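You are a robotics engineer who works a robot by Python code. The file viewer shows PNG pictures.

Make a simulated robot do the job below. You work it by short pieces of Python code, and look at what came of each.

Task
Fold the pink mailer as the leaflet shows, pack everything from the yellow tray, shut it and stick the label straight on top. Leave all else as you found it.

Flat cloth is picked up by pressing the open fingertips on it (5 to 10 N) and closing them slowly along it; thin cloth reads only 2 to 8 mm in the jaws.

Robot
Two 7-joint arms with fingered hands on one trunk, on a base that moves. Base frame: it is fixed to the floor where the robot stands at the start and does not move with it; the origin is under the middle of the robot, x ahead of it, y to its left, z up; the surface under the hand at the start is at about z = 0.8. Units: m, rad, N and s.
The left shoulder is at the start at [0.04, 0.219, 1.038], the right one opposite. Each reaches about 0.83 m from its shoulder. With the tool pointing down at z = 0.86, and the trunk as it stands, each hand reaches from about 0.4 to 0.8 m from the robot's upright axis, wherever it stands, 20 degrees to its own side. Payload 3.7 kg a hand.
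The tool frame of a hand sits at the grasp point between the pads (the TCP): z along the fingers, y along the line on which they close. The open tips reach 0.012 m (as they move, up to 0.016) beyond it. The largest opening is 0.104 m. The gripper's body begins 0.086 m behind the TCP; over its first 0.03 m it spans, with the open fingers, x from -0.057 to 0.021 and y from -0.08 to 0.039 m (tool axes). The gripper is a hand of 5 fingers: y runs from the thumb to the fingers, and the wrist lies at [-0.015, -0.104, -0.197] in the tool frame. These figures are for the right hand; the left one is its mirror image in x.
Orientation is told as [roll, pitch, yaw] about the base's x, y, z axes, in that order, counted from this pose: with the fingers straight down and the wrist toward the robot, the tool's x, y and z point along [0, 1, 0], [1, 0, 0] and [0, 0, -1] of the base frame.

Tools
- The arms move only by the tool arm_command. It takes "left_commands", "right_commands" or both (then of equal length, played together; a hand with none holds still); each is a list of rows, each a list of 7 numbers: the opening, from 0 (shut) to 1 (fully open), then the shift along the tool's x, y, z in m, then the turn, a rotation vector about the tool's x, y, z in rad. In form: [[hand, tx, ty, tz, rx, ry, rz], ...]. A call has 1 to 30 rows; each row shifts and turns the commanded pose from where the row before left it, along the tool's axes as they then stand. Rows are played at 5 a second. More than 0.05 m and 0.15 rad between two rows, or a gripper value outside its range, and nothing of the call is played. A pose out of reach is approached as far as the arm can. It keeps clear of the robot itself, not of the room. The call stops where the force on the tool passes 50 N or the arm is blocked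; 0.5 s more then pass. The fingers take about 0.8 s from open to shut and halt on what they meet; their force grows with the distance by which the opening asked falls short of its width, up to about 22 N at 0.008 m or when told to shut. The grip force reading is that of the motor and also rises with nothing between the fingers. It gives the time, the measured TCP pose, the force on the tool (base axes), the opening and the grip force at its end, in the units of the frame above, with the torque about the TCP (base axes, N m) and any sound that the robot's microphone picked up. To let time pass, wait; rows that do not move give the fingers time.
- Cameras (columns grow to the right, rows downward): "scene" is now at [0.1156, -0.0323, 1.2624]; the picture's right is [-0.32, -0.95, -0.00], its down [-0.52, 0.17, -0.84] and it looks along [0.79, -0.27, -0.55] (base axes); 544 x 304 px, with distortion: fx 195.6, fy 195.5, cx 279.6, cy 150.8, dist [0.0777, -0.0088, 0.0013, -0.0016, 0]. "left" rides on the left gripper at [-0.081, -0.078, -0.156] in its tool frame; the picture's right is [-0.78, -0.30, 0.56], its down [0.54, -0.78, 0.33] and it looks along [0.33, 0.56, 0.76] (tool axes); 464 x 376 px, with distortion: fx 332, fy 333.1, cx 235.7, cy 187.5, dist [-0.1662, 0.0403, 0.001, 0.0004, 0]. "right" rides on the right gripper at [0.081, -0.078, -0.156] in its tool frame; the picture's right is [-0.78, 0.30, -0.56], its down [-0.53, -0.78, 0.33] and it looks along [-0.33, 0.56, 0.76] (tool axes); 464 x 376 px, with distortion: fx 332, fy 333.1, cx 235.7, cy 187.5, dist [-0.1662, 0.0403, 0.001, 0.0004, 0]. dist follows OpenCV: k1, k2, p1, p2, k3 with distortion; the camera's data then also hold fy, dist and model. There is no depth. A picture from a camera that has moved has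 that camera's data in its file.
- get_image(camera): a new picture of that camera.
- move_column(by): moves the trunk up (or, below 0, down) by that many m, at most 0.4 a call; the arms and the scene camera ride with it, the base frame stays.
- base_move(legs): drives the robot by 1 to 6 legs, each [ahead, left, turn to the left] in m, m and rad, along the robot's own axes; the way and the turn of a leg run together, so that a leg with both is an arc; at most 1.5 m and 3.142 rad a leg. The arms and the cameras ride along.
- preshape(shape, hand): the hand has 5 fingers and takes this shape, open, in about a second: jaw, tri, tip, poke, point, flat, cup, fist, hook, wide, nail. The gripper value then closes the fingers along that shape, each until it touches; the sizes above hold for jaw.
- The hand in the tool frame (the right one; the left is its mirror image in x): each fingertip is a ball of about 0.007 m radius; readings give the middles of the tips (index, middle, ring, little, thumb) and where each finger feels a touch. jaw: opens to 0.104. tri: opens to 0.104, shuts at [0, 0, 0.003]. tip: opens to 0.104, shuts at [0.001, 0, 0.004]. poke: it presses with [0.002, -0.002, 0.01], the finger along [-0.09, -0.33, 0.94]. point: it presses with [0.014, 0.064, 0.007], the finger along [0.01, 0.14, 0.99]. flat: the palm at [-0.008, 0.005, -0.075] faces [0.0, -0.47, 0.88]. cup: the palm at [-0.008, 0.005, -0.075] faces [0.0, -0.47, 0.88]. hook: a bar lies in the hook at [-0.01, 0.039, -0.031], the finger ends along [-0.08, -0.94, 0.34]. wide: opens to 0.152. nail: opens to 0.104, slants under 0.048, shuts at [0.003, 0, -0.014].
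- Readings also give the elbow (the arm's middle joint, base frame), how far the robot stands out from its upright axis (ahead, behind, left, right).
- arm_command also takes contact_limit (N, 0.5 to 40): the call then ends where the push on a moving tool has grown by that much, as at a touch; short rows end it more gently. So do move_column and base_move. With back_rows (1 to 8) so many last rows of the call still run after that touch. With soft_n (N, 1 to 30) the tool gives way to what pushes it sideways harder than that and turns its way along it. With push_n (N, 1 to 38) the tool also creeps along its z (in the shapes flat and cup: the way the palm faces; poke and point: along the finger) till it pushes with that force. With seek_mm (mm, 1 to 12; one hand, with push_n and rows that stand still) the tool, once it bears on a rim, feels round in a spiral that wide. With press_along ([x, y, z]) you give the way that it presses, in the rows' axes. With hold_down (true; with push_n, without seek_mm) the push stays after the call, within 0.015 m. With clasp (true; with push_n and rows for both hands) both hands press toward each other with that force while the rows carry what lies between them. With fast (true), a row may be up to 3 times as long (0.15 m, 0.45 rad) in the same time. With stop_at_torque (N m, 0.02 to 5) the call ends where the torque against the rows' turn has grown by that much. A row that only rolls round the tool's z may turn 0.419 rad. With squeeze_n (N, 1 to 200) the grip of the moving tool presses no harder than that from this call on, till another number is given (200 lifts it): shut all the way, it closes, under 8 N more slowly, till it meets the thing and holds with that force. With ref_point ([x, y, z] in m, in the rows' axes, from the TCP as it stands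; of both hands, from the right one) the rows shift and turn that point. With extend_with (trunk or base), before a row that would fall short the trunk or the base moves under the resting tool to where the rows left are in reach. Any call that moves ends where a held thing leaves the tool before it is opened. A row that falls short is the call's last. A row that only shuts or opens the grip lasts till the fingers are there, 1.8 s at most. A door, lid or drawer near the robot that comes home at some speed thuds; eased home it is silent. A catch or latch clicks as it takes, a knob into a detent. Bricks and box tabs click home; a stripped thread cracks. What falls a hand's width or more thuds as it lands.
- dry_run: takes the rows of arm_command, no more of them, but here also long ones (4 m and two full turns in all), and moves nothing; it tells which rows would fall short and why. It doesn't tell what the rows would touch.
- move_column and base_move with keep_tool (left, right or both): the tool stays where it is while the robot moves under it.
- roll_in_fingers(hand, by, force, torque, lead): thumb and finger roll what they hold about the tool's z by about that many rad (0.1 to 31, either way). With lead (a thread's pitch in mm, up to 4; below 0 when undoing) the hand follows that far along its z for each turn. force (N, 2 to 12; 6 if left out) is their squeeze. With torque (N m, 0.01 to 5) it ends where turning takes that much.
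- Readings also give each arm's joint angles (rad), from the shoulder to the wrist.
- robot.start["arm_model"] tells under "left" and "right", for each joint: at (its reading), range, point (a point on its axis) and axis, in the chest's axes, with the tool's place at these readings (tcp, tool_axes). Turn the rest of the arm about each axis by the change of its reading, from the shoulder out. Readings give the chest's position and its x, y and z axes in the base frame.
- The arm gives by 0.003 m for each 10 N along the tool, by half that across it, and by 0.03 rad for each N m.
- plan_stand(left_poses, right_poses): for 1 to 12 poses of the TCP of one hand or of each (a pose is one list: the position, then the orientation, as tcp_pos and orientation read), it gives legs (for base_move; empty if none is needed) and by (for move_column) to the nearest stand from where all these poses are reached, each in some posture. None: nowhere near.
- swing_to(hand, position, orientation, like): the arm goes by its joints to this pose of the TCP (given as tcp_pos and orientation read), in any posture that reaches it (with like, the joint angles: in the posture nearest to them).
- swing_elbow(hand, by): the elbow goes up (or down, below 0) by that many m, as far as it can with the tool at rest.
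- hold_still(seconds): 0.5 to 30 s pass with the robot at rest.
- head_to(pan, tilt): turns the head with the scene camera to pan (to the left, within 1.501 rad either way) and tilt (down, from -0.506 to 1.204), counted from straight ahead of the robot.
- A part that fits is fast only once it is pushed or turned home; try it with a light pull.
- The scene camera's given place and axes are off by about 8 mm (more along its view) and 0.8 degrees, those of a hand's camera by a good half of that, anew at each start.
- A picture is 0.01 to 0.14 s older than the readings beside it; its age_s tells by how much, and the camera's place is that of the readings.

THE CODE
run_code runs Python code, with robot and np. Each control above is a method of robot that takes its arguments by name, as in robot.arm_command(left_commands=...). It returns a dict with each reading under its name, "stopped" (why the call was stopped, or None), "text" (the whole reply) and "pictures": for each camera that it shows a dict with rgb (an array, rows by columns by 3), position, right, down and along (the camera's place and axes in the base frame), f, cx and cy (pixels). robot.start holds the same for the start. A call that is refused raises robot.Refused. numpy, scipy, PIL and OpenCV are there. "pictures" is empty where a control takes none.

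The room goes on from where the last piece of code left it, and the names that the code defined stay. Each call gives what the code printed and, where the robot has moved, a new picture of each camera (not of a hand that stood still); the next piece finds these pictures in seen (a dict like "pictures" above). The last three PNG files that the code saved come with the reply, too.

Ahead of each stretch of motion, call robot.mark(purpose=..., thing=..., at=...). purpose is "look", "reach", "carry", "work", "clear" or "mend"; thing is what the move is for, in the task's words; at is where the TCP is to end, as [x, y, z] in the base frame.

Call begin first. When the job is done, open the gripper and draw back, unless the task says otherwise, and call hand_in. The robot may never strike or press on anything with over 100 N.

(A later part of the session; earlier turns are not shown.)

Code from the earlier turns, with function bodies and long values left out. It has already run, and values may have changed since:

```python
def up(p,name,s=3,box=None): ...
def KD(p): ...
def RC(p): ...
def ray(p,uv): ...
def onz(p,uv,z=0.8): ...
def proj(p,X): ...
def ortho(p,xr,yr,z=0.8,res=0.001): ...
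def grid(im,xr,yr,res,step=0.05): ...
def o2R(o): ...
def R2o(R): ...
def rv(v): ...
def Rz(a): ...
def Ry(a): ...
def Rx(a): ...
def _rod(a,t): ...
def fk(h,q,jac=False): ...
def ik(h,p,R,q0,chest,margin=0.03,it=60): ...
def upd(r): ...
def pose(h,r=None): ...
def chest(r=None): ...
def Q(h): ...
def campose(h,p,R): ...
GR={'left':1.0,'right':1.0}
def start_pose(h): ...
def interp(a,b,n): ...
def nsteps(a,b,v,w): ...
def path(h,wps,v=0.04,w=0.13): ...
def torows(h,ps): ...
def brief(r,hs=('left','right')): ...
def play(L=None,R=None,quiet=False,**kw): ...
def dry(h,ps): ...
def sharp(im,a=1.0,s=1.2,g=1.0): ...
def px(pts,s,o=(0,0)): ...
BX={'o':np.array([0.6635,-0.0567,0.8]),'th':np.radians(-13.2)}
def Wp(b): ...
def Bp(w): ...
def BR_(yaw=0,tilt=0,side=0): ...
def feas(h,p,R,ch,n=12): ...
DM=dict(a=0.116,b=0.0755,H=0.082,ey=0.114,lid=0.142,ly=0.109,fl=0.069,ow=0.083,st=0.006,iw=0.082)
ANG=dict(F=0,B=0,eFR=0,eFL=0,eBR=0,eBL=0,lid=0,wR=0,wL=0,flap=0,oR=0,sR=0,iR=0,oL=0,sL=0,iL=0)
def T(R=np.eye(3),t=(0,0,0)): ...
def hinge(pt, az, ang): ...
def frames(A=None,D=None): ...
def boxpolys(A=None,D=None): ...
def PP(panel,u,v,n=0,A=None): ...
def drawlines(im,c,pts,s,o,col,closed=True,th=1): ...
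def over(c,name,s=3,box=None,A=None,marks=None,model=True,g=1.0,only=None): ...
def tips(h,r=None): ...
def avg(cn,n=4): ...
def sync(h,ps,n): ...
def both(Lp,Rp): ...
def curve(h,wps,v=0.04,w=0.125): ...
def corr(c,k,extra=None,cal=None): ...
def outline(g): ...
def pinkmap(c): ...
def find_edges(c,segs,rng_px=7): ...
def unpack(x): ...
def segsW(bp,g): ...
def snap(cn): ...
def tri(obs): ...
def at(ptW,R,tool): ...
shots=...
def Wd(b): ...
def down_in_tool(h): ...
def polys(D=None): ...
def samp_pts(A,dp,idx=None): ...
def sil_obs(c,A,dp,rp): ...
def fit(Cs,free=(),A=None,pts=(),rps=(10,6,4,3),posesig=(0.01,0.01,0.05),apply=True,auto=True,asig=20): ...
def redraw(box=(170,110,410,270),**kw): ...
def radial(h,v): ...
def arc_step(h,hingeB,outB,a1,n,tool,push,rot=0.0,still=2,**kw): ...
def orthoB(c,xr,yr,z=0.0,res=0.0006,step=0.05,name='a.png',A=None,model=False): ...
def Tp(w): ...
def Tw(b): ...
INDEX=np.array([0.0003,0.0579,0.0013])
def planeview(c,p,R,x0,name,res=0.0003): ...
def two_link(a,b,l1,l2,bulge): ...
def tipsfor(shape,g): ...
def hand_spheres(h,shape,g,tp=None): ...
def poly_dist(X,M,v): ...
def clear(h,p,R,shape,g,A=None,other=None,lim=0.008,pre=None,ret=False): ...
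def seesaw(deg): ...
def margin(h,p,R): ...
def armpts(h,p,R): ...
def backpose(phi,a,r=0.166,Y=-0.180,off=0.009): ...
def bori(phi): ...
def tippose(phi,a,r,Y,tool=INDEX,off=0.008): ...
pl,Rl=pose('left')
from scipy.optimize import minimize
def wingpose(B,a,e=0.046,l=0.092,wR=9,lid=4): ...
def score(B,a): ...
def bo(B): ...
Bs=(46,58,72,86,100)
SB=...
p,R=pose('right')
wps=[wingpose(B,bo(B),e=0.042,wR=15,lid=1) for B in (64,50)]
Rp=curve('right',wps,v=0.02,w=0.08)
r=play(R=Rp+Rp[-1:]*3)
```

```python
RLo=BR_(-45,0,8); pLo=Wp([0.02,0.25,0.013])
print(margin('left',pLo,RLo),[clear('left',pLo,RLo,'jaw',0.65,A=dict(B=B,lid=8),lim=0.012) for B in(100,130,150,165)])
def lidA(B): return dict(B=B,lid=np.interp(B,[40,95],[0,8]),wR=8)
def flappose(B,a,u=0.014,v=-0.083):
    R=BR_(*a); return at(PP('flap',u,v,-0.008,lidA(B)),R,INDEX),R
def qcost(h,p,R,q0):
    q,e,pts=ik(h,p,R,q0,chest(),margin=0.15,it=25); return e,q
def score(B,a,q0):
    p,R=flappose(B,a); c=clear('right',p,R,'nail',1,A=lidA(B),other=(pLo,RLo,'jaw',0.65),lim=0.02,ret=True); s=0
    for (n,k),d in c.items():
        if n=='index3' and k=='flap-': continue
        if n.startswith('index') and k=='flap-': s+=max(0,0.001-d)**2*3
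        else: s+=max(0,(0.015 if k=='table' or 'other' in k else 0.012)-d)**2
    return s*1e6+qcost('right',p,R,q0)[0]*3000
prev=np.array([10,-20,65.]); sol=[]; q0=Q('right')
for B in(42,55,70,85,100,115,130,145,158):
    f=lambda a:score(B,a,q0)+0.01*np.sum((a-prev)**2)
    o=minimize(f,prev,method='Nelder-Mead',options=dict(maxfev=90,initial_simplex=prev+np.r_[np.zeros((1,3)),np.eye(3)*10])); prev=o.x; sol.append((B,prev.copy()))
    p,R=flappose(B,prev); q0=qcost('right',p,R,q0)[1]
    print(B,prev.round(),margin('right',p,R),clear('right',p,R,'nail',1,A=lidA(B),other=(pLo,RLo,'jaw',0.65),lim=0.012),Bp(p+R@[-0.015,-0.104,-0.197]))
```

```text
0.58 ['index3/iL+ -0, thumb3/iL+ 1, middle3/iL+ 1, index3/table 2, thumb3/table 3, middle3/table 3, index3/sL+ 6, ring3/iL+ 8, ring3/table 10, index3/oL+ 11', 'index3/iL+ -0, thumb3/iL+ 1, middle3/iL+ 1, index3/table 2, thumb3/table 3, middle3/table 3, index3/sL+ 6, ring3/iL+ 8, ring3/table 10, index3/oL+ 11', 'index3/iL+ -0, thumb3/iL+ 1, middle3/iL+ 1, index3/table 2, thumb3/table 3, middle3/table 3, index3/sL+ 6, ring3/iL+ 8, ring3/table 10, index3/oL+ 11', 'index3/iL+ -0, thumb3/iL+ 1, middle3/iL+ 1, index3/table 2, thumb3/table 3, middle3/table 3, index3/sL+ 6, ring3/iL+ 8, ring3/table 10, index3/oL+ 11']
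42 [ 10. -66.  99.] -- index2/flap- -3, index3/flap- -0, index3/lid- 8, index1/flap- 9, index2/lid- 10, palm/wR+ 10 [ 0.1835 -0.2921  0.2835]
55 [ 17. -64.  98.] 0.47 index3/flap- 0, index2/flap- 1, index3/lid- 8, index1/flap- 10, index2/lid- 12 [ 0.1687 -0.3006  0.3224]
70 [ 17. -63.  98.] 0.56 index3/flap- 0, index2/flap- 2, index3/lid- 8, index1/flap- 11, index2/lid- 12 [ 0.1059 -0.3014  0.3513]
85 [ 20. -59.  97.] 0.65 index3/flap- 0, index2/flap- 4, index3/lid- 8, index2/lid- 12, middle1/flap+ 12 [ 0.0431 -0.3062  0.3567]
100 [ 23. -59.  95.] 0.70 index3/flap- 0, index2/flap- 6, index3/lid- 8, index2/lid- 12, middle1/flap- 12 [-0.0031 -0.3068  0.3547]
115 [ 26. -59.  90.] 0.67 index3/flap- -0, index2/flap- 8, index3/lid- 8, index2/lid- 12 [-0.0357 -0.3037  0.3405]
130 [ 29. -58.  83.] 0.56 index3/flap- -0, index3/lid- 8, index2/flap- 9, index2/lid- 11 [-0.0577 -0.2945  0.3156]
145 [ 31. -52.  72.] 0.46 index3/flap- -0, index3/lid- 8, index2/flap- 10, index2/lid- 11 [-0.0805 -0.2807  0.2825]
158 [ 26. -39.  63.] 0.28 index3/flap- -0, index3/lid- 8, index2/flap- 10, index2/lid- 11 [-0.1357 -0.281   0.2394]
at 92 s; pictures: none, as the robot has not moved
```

```python
def lidpose(B,a,u,v,wR=10):
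    R=BR_(*a); A=dict(lidA(B),wR=wR)
    X=PP('lid',u,v,-0.008,A) if v>=-DM['ly'] else PP('wR',-v-DM['ly'],u,-0.008,A)
    return at(X,R,INDEX),R
keys=[(42,(14,-27,89),0.095,-0.15),(46,(12,-42,95),0.108,-0.14),(52,(13,-55,99),0.122,-0.12),(60,(16,-62,100),0.134,-0.097),(70,(18,-63,99),0.137,-0.09),(85,(20,-61,97),0.137,-0.088),(100,(23,-59,95),0.137,-0.088),(115,(26,-59,90),0.137,-0.088),(130,(29,-58,83),0.137,-0.088),(146,(31,-52,72),0.137,-0.088)]
wps=[]
for k in keys:
    p,R=lidpose(*k); wps.append((p,R))
    print(k[0],margin('right',p,R),clear('right',p,R,'nail',1,A=dict(lidA(k[0]),wR=10),other=(pLo,RLo,'jaw',0.65),lim=0.01),Bp(p+R@[-0.015,-0.104,-0.197]))
Rp=curve('right',wps,v=0.025,w=0.1); print(len(Rp)); _=dry('right',Rp)
Lp=curve('left',[(pose('left')[0]+[0,0,0.025],None),(pLo+[0,0,0.025],RLo,0.65),(pLo+[0,0,0.002],RLo,0.65)]); _=dry('left',Lp)
```

```text
42 0.74 index2/wR- -0, index3/wR- 0, index1/wR- 1, middle1/wR+ 6, middle2/wR+ 7, ring1/wR+ 9, ring2/wR+ 10 [ 0.1097 -0.3796  0.182 ]
46 0.81 index1/wR- -0, index3/wR- 0, index2/wR- 0, middle1/wR+ 3, middle2/wR+ 4, ring1/wR+ 5, ring2/wR+ 6 [ 0.1096 -0.3624  0.221 ]
52 0.72 index3/wR- 0, index2/wR- 2, ring1/wR+ 5, index1/wR- 5, middle1/wR+ 5, index3/lid- 7, middle2/wR+ 8 [ 0.1189 -0.3391  0.2663]
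60 0.62 index3/lid- 0, index3/wR- 1, index2/wR- 2, index2/lid- 3, index3/flap- 3, palm/wR+ 6, index2/flap- 6, index1/wR- 9, ring1/wR+ 10 [ 0.1227 -0.3152  0.3068]
70 0.59 index3/lid- 0, index3/flap- 2, index2/lid- 2, index2/wR- 3, index2/flap- 3, index3/wR- 4 [ 0.0991 -0.3094  0.3305]
85 0.64 index3/lid- 0, index3/flap- 2, index2/lid- 4, index2/flap- 5, index2/wR- 5, index3/wR- 6 [ 0.0479 -0.3098  0.3417]
100 0.70 index3/lid- 0, index3/flap- 1, index2/lid- 6, index2/wR- 6, index2/flap- 7, index3/wR- 7 [ 0.0013 -0.3121  0.3359]
115 0.70 index3/lid- -0, index3/flap- 1, index2/lid- 8, index2/wR- 8, index3/wR- 9, index2/flap- 9 [-0.0262 -0.3085  0.3248]
130 0.62 index3/lid- -0, index3/flap- 1, index2/lid- 9 [-0.0449 -0.2997  0.303 ]
146 0.53 index3/lid- -0, index3/flap- 1, index2/lid- 10 [-0.0654 -0.2861  0.2701]
22
right every row is in reach
right fingertips at the last pose, as now bent (base frame): [[0.348, -0.083, 0.917], [0.335, -0.141, 0.968], [0.329, -0.157, 0.963], [0.324, -0.169, 0.958], [0.282, -0.107, 1.008]]
left every row is in reach
left fingertips at the last pose, as now bent (base frame): [[0.573, 0.176, 0.801], [0.587, 0.185, 0.803], [0.6, 0.192, 0.81], [0.611, 0.2, 0.829], [0.519, 0.268, 0.806]]
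at 92 s; pictures: scene
```

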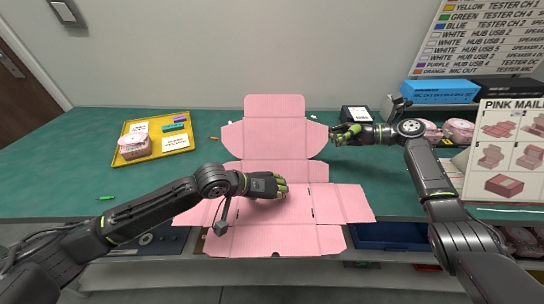

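```python
def hold(h,p,R,n,g=None,via=None,lift=0.028):
    """move to a hover, then set down and keep pressing"""
    K=h[0].upper(); g=GR[h] if g is None else g
    w=([(pose(h)[0]+[0,0,lift],None)] if lift else [])+(via or [])+[(p+[0,0,0.022],R,g)]
    r=play(**{K:curve(h,w)},quiet=True)
    if r['stopped']: brief(r); return r
    return press(h,p,R,n)
def press(h,p,R,n,rows=6):
    K=h[0].upper(); ps=path(h,[(p+[0,0,0.001],R)],v=0.007)
    r=play(**{K:ps},quiet=True)
    p2,R2=pose(h); r=play(**{K:[(p2,R2,GR[h])]*rows},push_n=n,press_along=down_in_tool(h),hold_down=True); return r
robot.mark(purpose='work',thing='back wall of the pink mailer',at=wps[0][0].tolist())
r=play(R=path('right',[wps[0]],v=0.015))
robot.mark(purpose='reach',thing='left side panel of the pink mailer',at=pLo.tolist())
r=hold('left',pLo,RLo,20,g=0.65); print(Bp(tips('left')))
shots(box=SB,cams=('scene','right')); _=fit(list(C.values()),['B','lid','wR'],A=dict(B=43,lid=0,wR=10),rps=(14,10,6,4,3)); redraw(box=SB)
```

```text
t 93.6 stopped: None
  right [ 0.5971 -0.2139  0.9465] [1.55  0.473 0.032] F [-0.5, -0.1, 0.1] T [-0.02, 0.02, -0.01] w 0.0966 ff 0.1
  > left_still pressing with: 24
  > left_touch: [[-0.0102, 0.0589, 0.0092], -, -, -, [-0.0028, -0.0602, 0.0092]]
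  > right joints allow a turn about the tool's z of: [0.698, -0.873]
t 98.9 stopped: None
  left [0.5503 0.2208 0.8147] [ 0.142 -0.014 -0.995] F [-3.9, 2.7, 20.7] T [-0.16, 0.06, -0.01] w 0.0698 ff 0.0
  > left_mean force: [-2.63, 1.04, 16.65]
  > left_still pressing with: 20
  > left_touch: [[-0.0102, 0.043, 0.0114], -, -, -, [-0.0043, -0.0462, 0.0112]]
  > right_mean force: [0.4, -0.11, 0.02]
  > left joints allow a turn about the tool's z of: [3.142, -1.571]
[[ 0.0441  0.2183  0.0078]
 [ 0.0574  0.2289  0.0108]
 [ 0.0695  0.2387  0.0176]
 [ 0.0797  0.248   0.0317]
 [-0.0089  0.2798  0.0095]]
n [98, 51] rms 0.93 shift(box axes) [0.0001 0.0008] turn -0.11 {'B': (np.float64(41.8), np.float64(0.8)), 'lid': (np.float64(-1.2), np.float64(1.2)), 'wR': (np.float64(13.0), np.float64(1.1))}
at 99 s; pictures: scene, right, left, a.png, b.png
```

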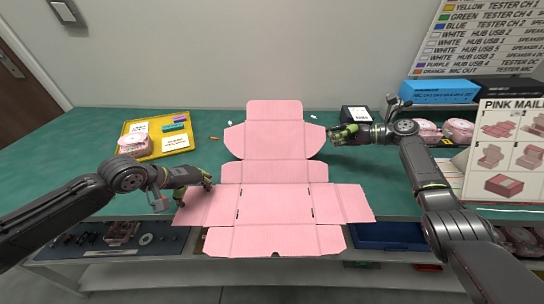

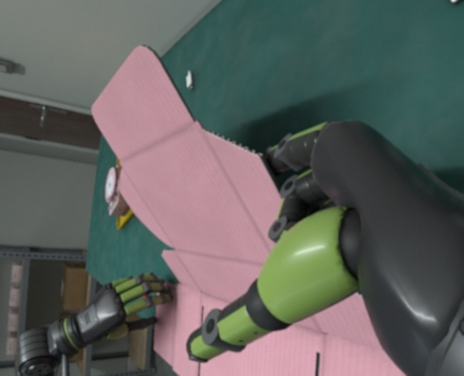

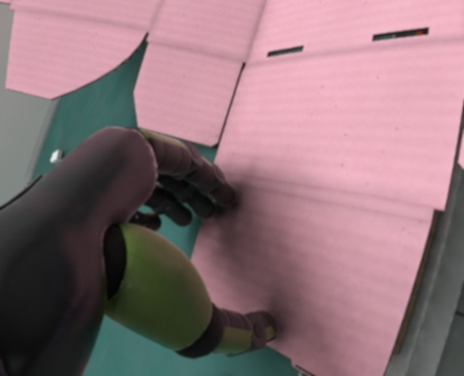

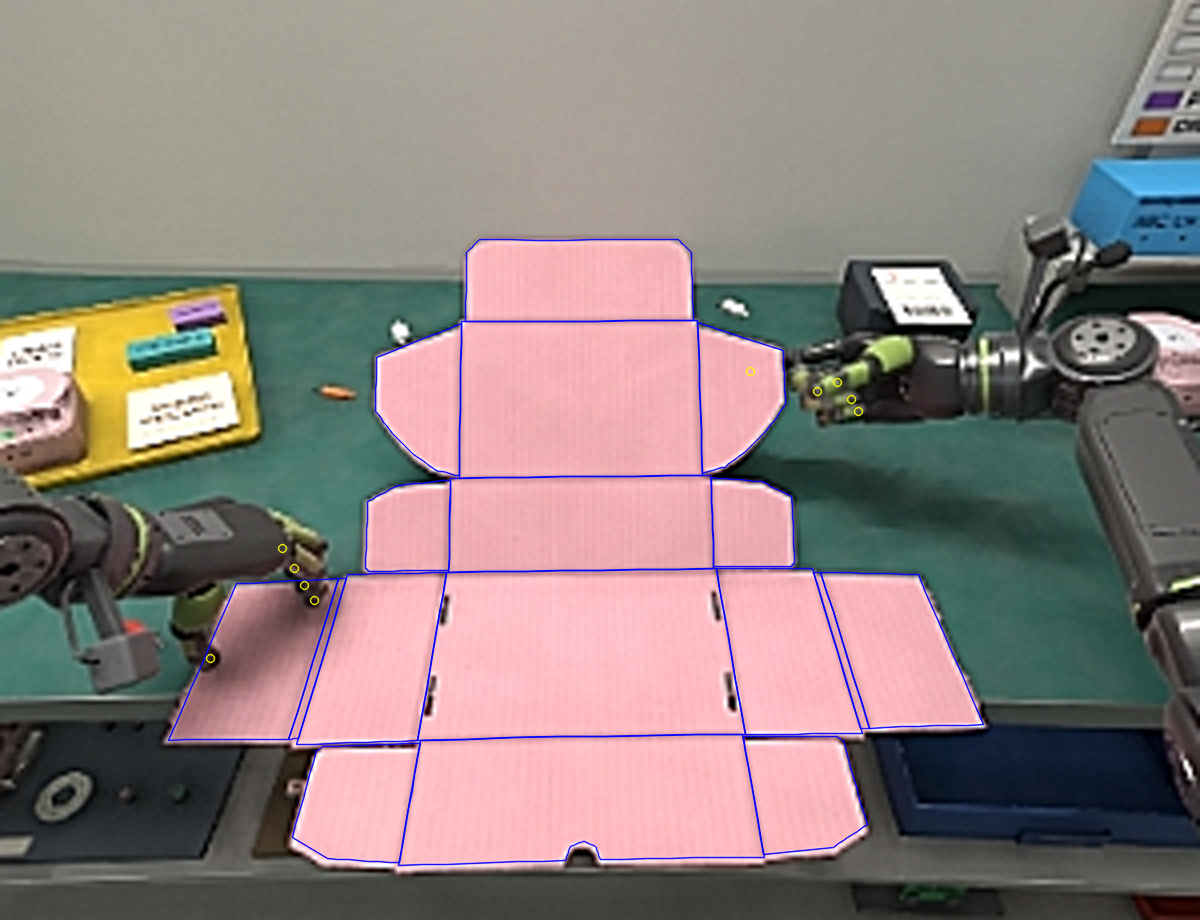

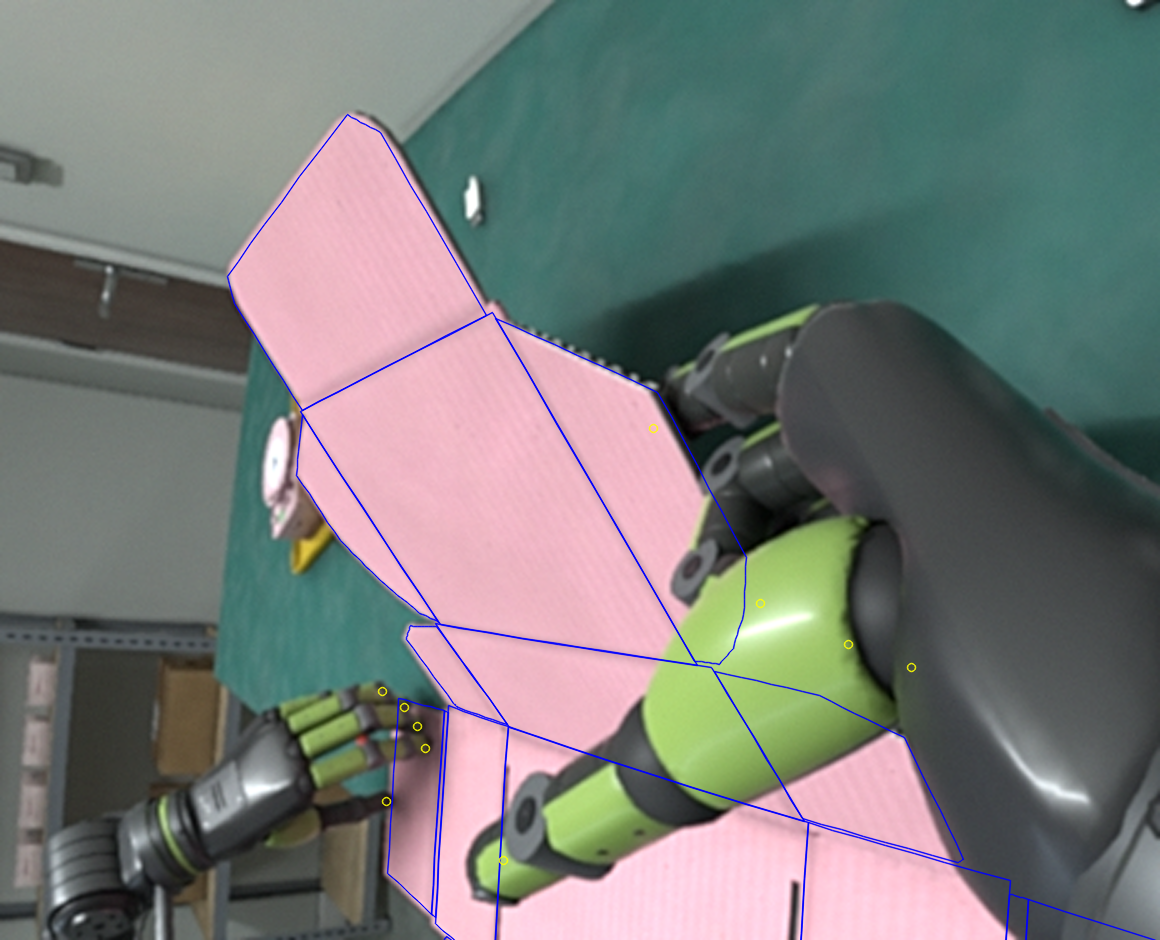

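```python
Rp=curve('right',wps[1:8],v=0.025,w=0.1)
robot.mark(purpose='work',thing='back wall of the pink mailer',at=wps[-1][0].tolist())
r=play(R=Rp+Rp[-1:]*3)
shots(box=SB); _=fit(list(C.values()),['B','lid','wR'],A=dict(B=113,lid=9,wR=13),rps=(14,10,6,4,3)); redraw(box=SB)
```

```text
t 103.6 stopped: None
  right [ 0.4058 -0.1068  1.0462] [1.576 1.03  0.25 ] F [0.4, 0.5, -0.2] T [-0.01, -0.02, 0.0] w 0.0969 ff 0.1
  > left_mean force: [-1.13, -0.52, 18.73]
  > left_still pressing with: 20
  > left_touch: [[-0.0088, 0.0416, 0.0109], -, -, -, [-0.0037, -0.0464, 0.0113]]
  > right_mean force: [0.46, -0.13, 0.03]
  > right_touch: [[-0.0048, 0.0549, 0.0087], -, -, -, -]
  > right joints allow a turn about the tool's z of: [1.571, -3.142]
n [30, 56, 6] rms 0.80 shift(box axes) [-0.0039 -0.0011] turn -0.33 {'B': (np.float64(115.5), np.float64(0.5)), 'lid': (np.float64(5.4), np.float64(0.8)), 'wR': (np.float64(36.0), np.float64(2.7))}
at 104 s; pictures: scene, right, a.png, b.png, c.png
```

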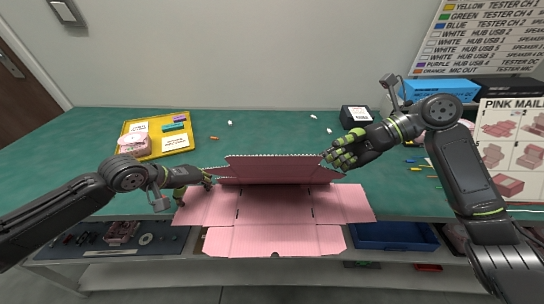

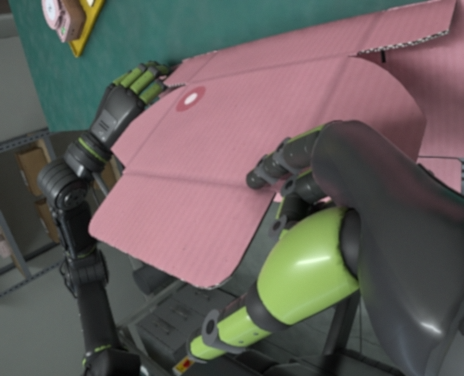

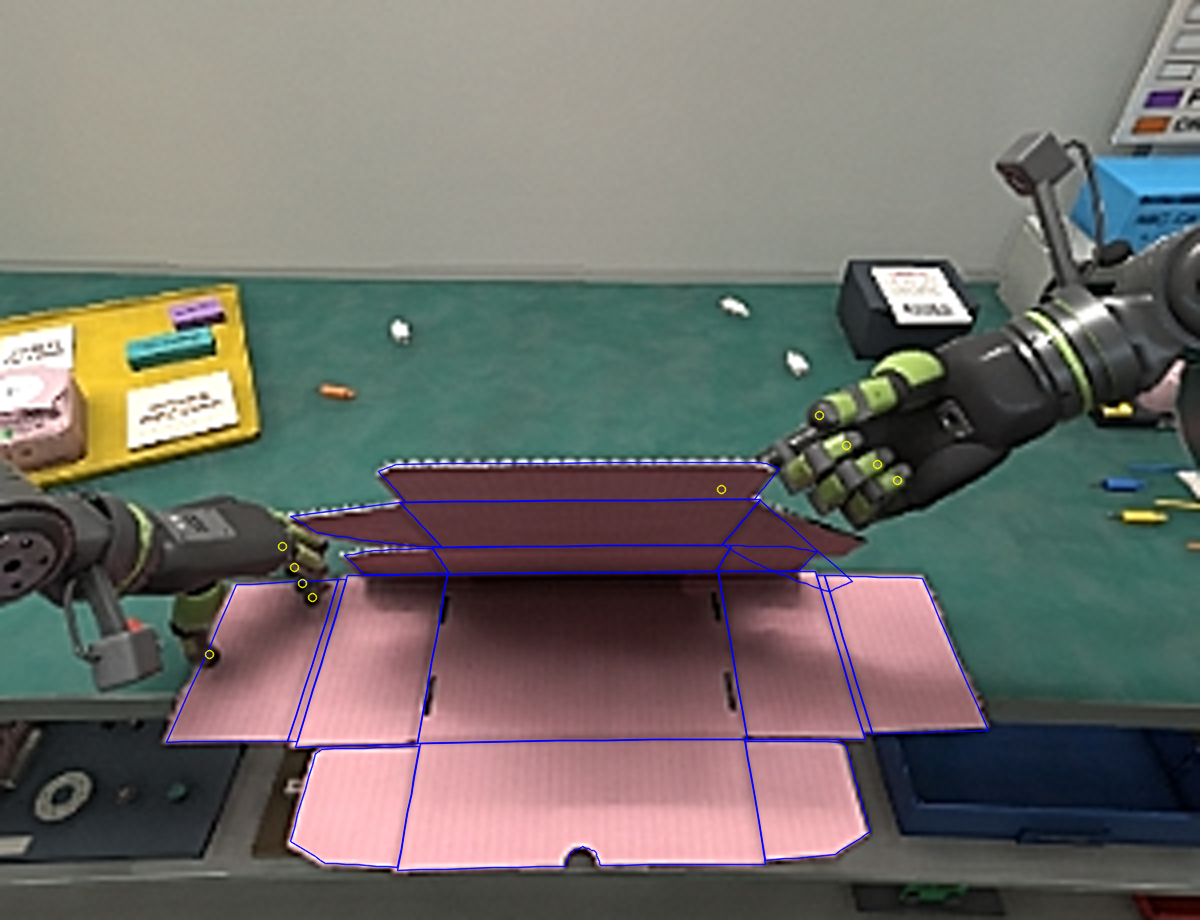

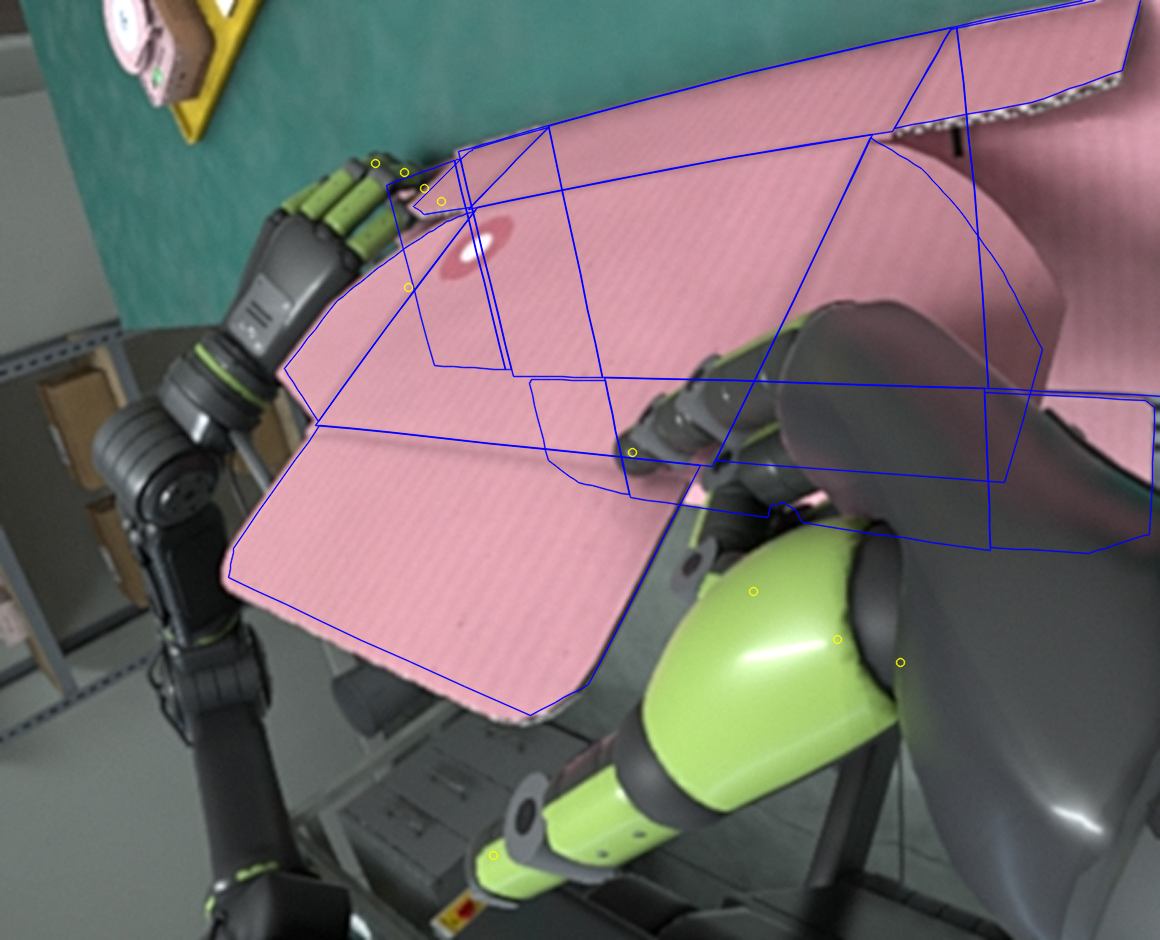

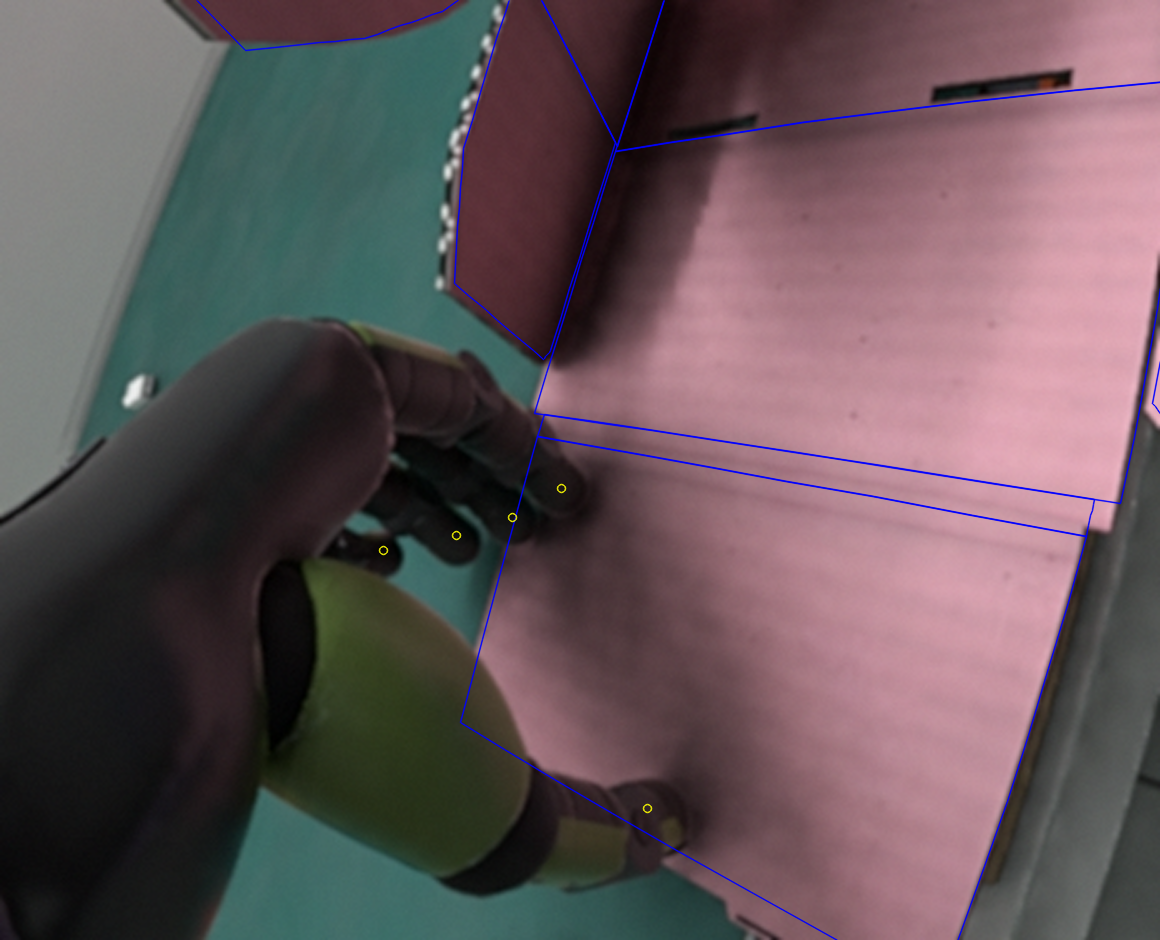

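```python
ANG['wR']=13
keys2=[(130,(29,-58,83),0.135,-0.088),(143,(31,-52,73),0.135,-0.088),(151,(29,-46,67),0.135,-0.088)]
w2=[lidpose(*k) for k in keys2]
for k,(p,R) in zip(keys2,w2): print(k[0],margin('right',p,R),clear('right',p,R,'nail',1,A=dict(lidA(k[0]),wR=13),lim=0.01))
Rp=curve('right',w2,v=0.025,w=0.1)
r=robot.dry_run(right_commands=torows('right',Rp)); print(r['text'][:100])
r=play(R=Rp+Rp[-1:]*8)
shots(box=(130,100,430,300)); _=fit(list(C.values()),['B','lid'],A=dict(B=152,lid=5),rps=(14,10,6,4,3),posesig=(0.002,0.002,0.005)); redraw(box=(130,100,430,300))
```

```text
130 0.61 index3/lid- -0, index3/flap- 2, index2/lid- 9
143 0.54 index3/lid- -0, index3/flap- 2
151 0.44 index3/lid- -0, index3/flap- 2
every row is in reach
right fingertips at the last pose, as now bent (base frame): [[0.332, -0.08, 0
t 109.6 stopped: None
  right [ 0.3012 -0.0927  0.9399] [1.168 0.803 0.29 ] F [-1.3, -1.1, 1.6] T [0.0, 0.01, -0.01] w 0.0902 ff 0.0
  > left_mean force: [-1.89, -0.57, 19.94]
  > left_still pressing with: 20
  > left_touch: [[-0.0085, 0.0423, 0.0104], -, -, -, [-0.0035, -0.0469, 0.0106]]
  > right_mean force: [0.91, -0.4, 1.51]
  > right_touch: [[-0.0056, 0.0536, 0.011], -, -, -, -]
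  > right joints allow a turn about the tool's z of: [2.269, -2.793]
n [72, 6, 6] rms 1.16 shift(box axes) [0.0004 0.0038] turn -0.00 {'B': (np.float64(152.8), np.float64(6.2)), 'lid': (np.float64(6.2), np.float64(7.9))}
at 110 s; pictures: scene, right, a.png, b.png, c.png
```

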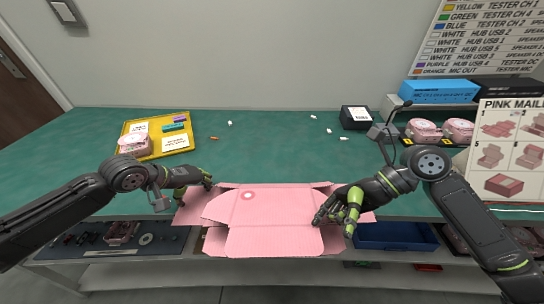

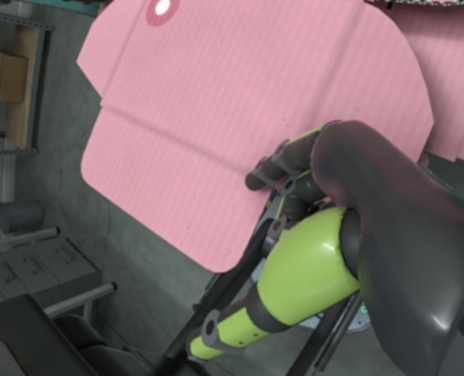

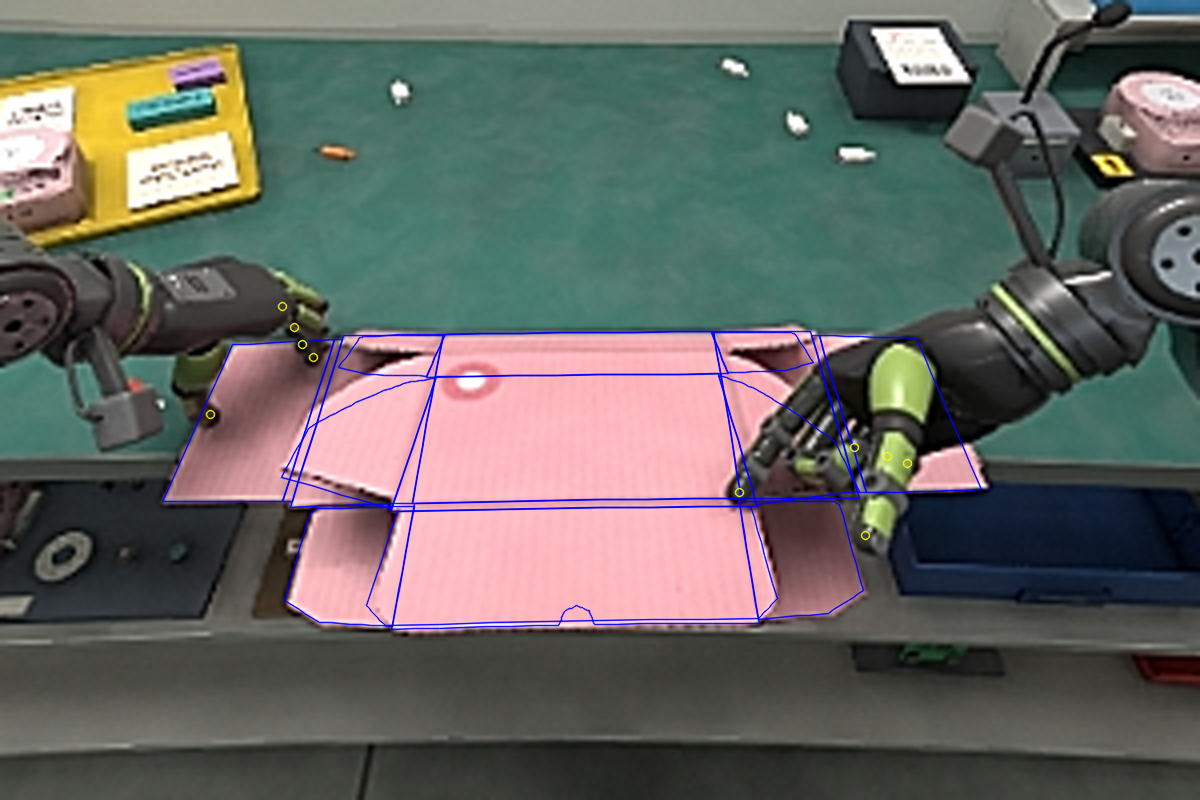

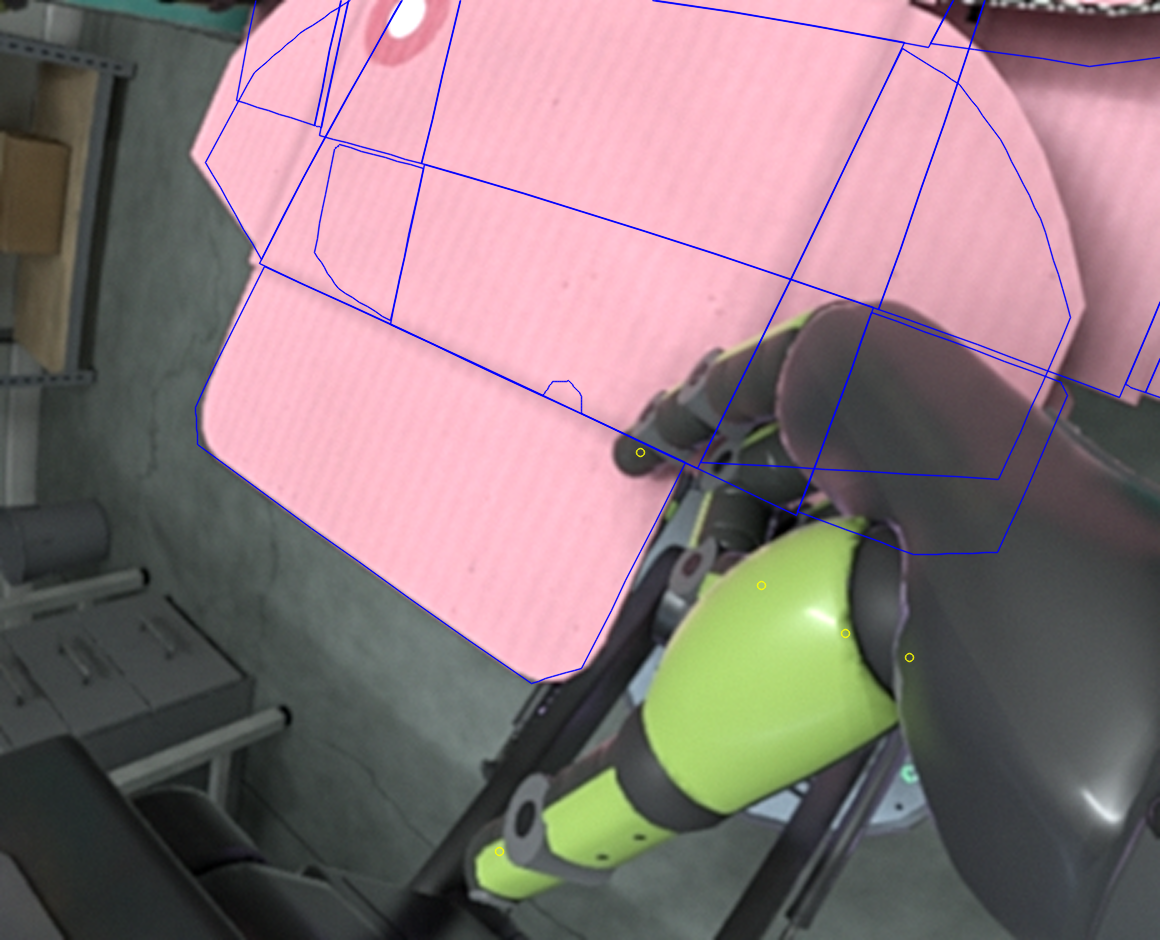

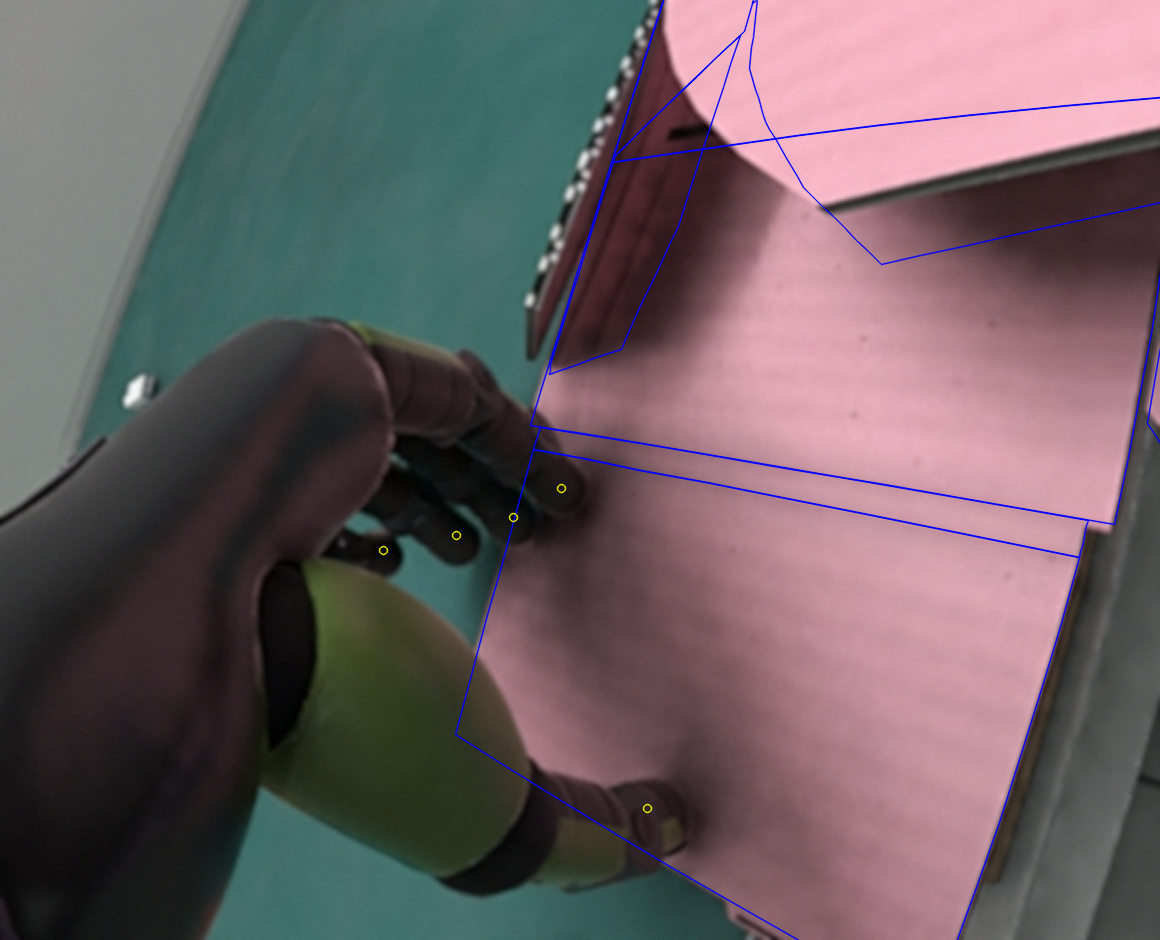

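```python
BX['o']=BX['o']+Wd([0.002,-0.003,0])
pts=[(C['left'],'eBL',(0.0705,-0.005),px([[531,357]],2.5)),(C['left'],'eBL',(0.0705,-0.062),px([[531,299]],2.5)),(C['left'],'wL',(0.074,-0.060),px([[824,208]],2.5)),(C['left'],'oL',(0.085,0.0759),px([[1110,531]],2.5)),
(C['right'],'wL',(0.074,-0.109),px([[191,154]],2.5)),(C['right'],'lid',(0.144,0.108),px([[250,262]],2.5)),(C['right'],'wR',(0.074,0.060),px([[1084,305]],2.5))]
_=fit(list(C.values()),['B','lid','wR'],A=dict(B=125,lid=45),pts=pts,rps=(8,6,4,3),posesig=(0.002,0.002,0.005)); redraw(box=(130,100,430,300))
```

```text
n [145, 3, 2] rms 5.13 shift(box axes) [-0.0019  0.0007] turn -0.06 {'B': (np.float64(130.9), np.float64(0.3)), 'lid': (np.float64(38.9), np.float64(1.0)), 'wR': (np.float64(24.9), np.float64(1.4))}
at 110 s; pictures: a.png, b.png, c.png
```

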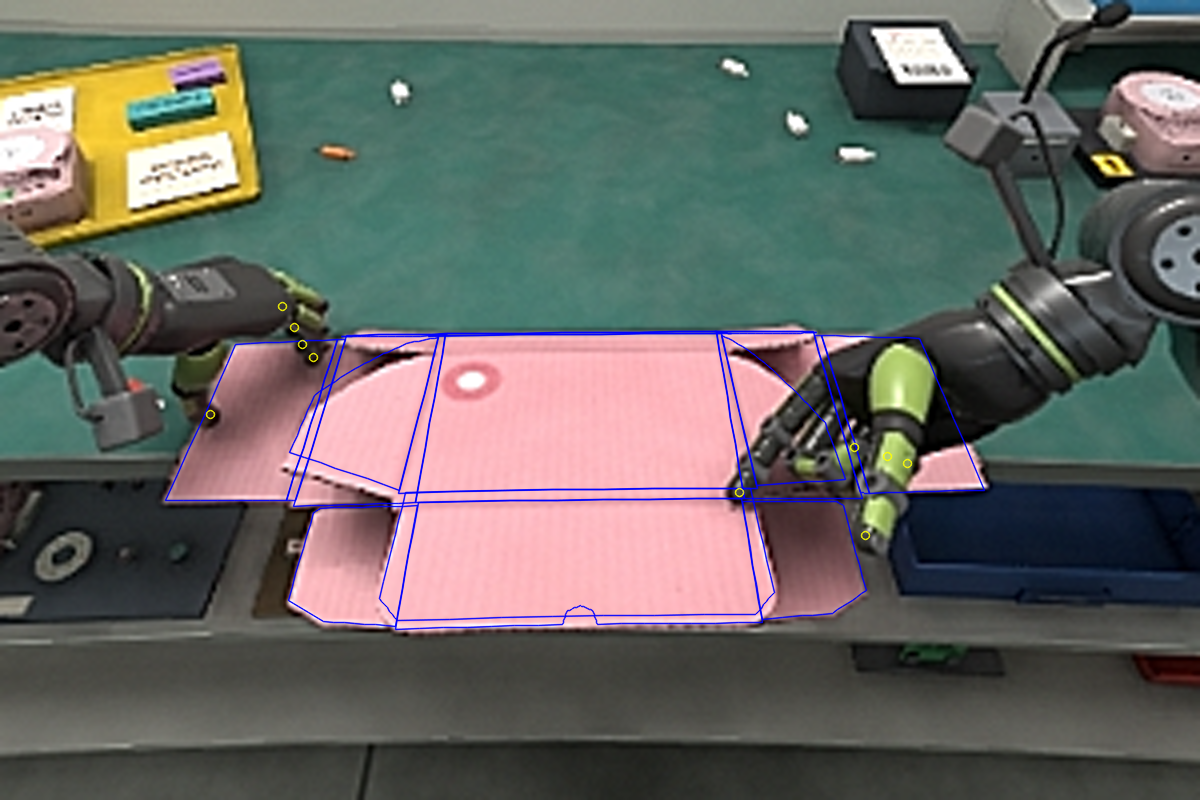

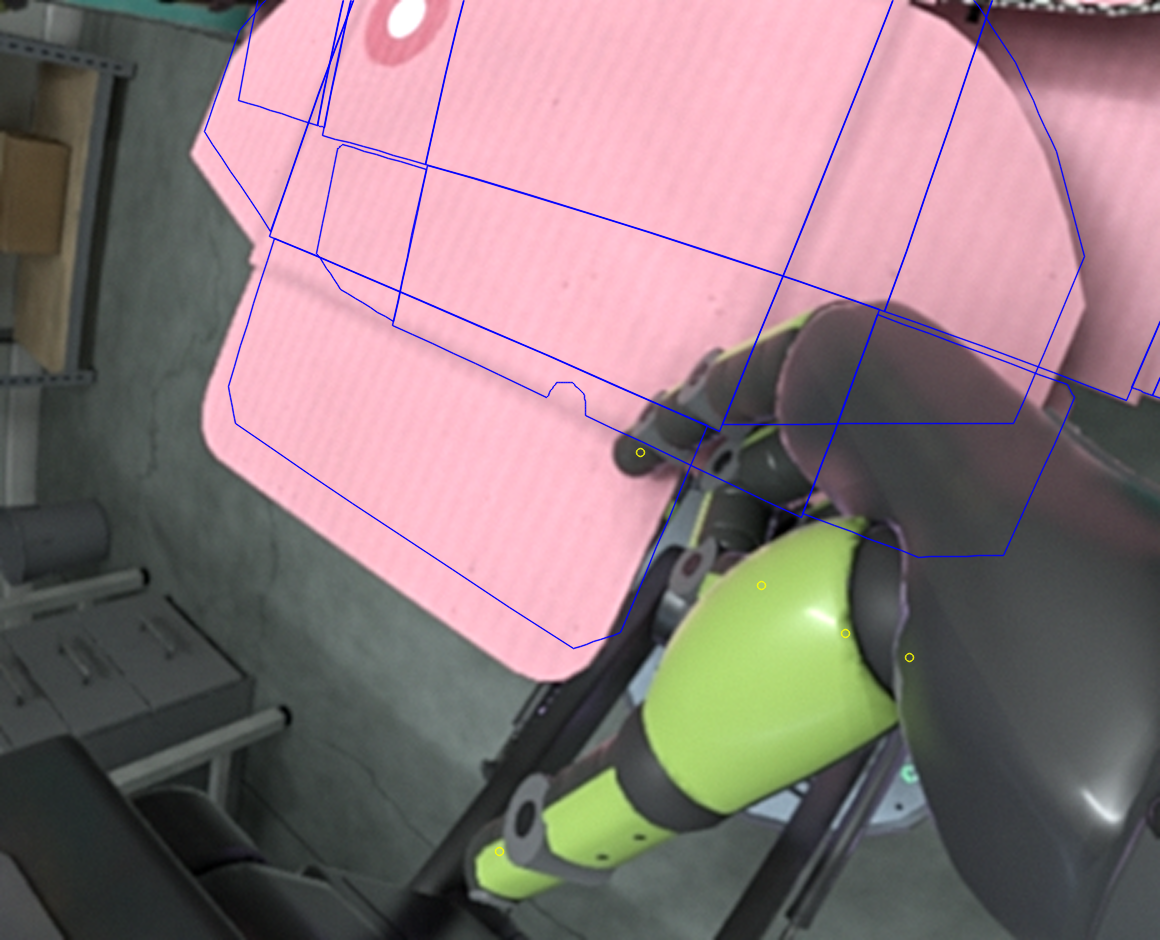

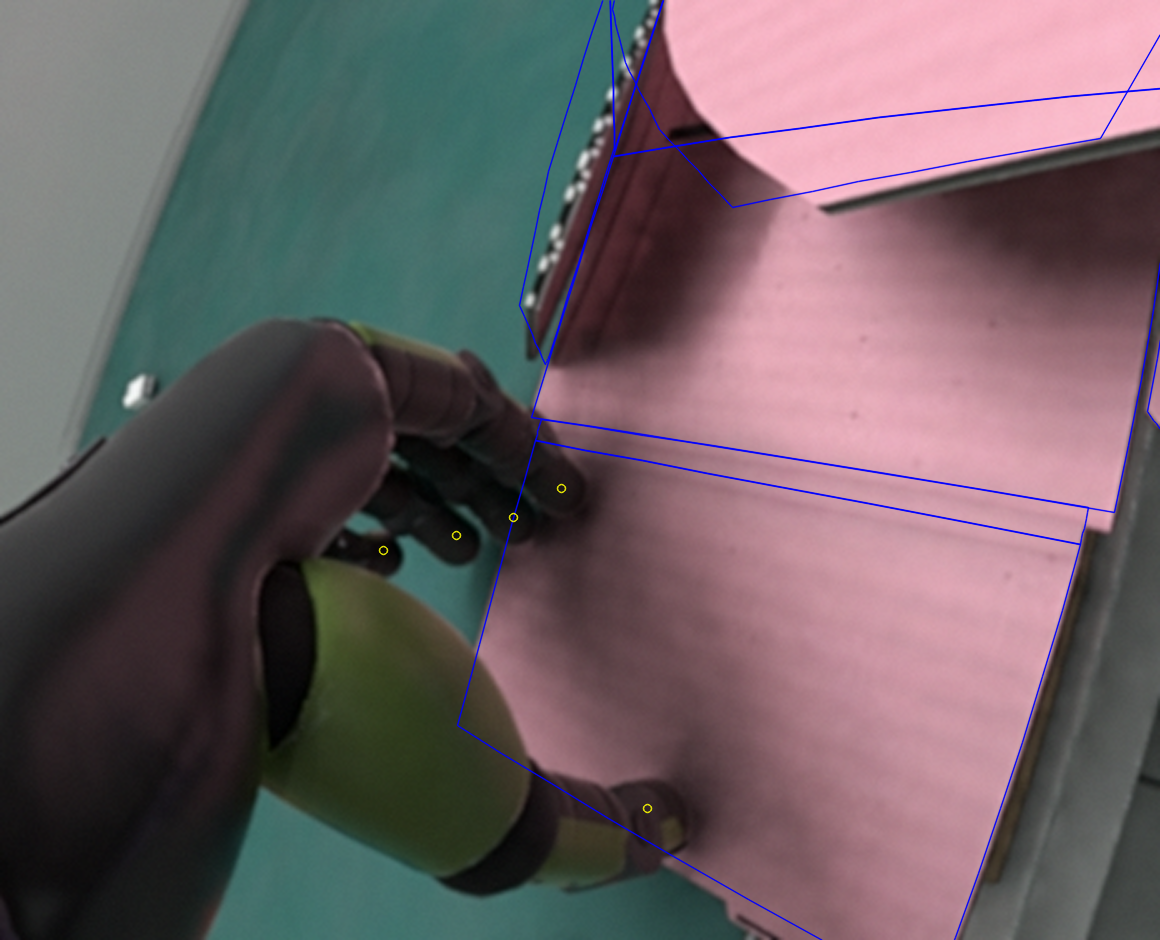

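```python
keys3=[(135,(29,-56,80),0.135,-0.088),(115,(26,-59,90),0.135,-0.088),(100,(23,-59,95),0.135,-0.088),(85,(20,-61,97),0.135,-0.088),(72,(18,-63,99),0.135,-0.09)]
Rp=curve('right',[lidpose(*k) for k in keys3],v=0.03,w=0.1)
robot.mark(purpose='clear',thing='back wall of the pink mailer',at=Rp[-1][0].tolist())
r=play(R=Rp+Rp[-1:]*3)
shots(box=SB); _=fit(list(C.values()),['B','lid'],A=dict(B=76,lid=12,wR=13),rps=(24,16,10,6,4,3),posesig=(0.004,0.004,0.01)); redraw(box=SB)
```

```text
t 113.8 stopped: None
  right [ 0.5674 -0.141   1.0611] [1.731 1.101 0.098] F [1.5, 0.7, -0.3] T [-0.01, 0.01, -0.01] w 0.0965 ff 0.0
  > left_mean force: [-2.0, -0.57, 20.88]
  > left_still pressing with: 20
  > left_touch: [[-0.0085, 0.0413, 0.0107], -, -, -, [-0.0026, -0.0463, 0.0109]]
  > right_mean force: [0.38, -0.06, -0.1]
  > right joints allow a turn about the tool's z of: [0.873, -2.618]
n [96, 24, 18] rms 0.93 shift(box axes) [0.0017 0.0008] turn -0.15 {'B': (np.float64(75.3), np.float64(0.7)), 'lid': (np.float64(10.1), np.float64(0.9))}
at 115 s; pictures: scene, right, a.png, b.png, c.png
```

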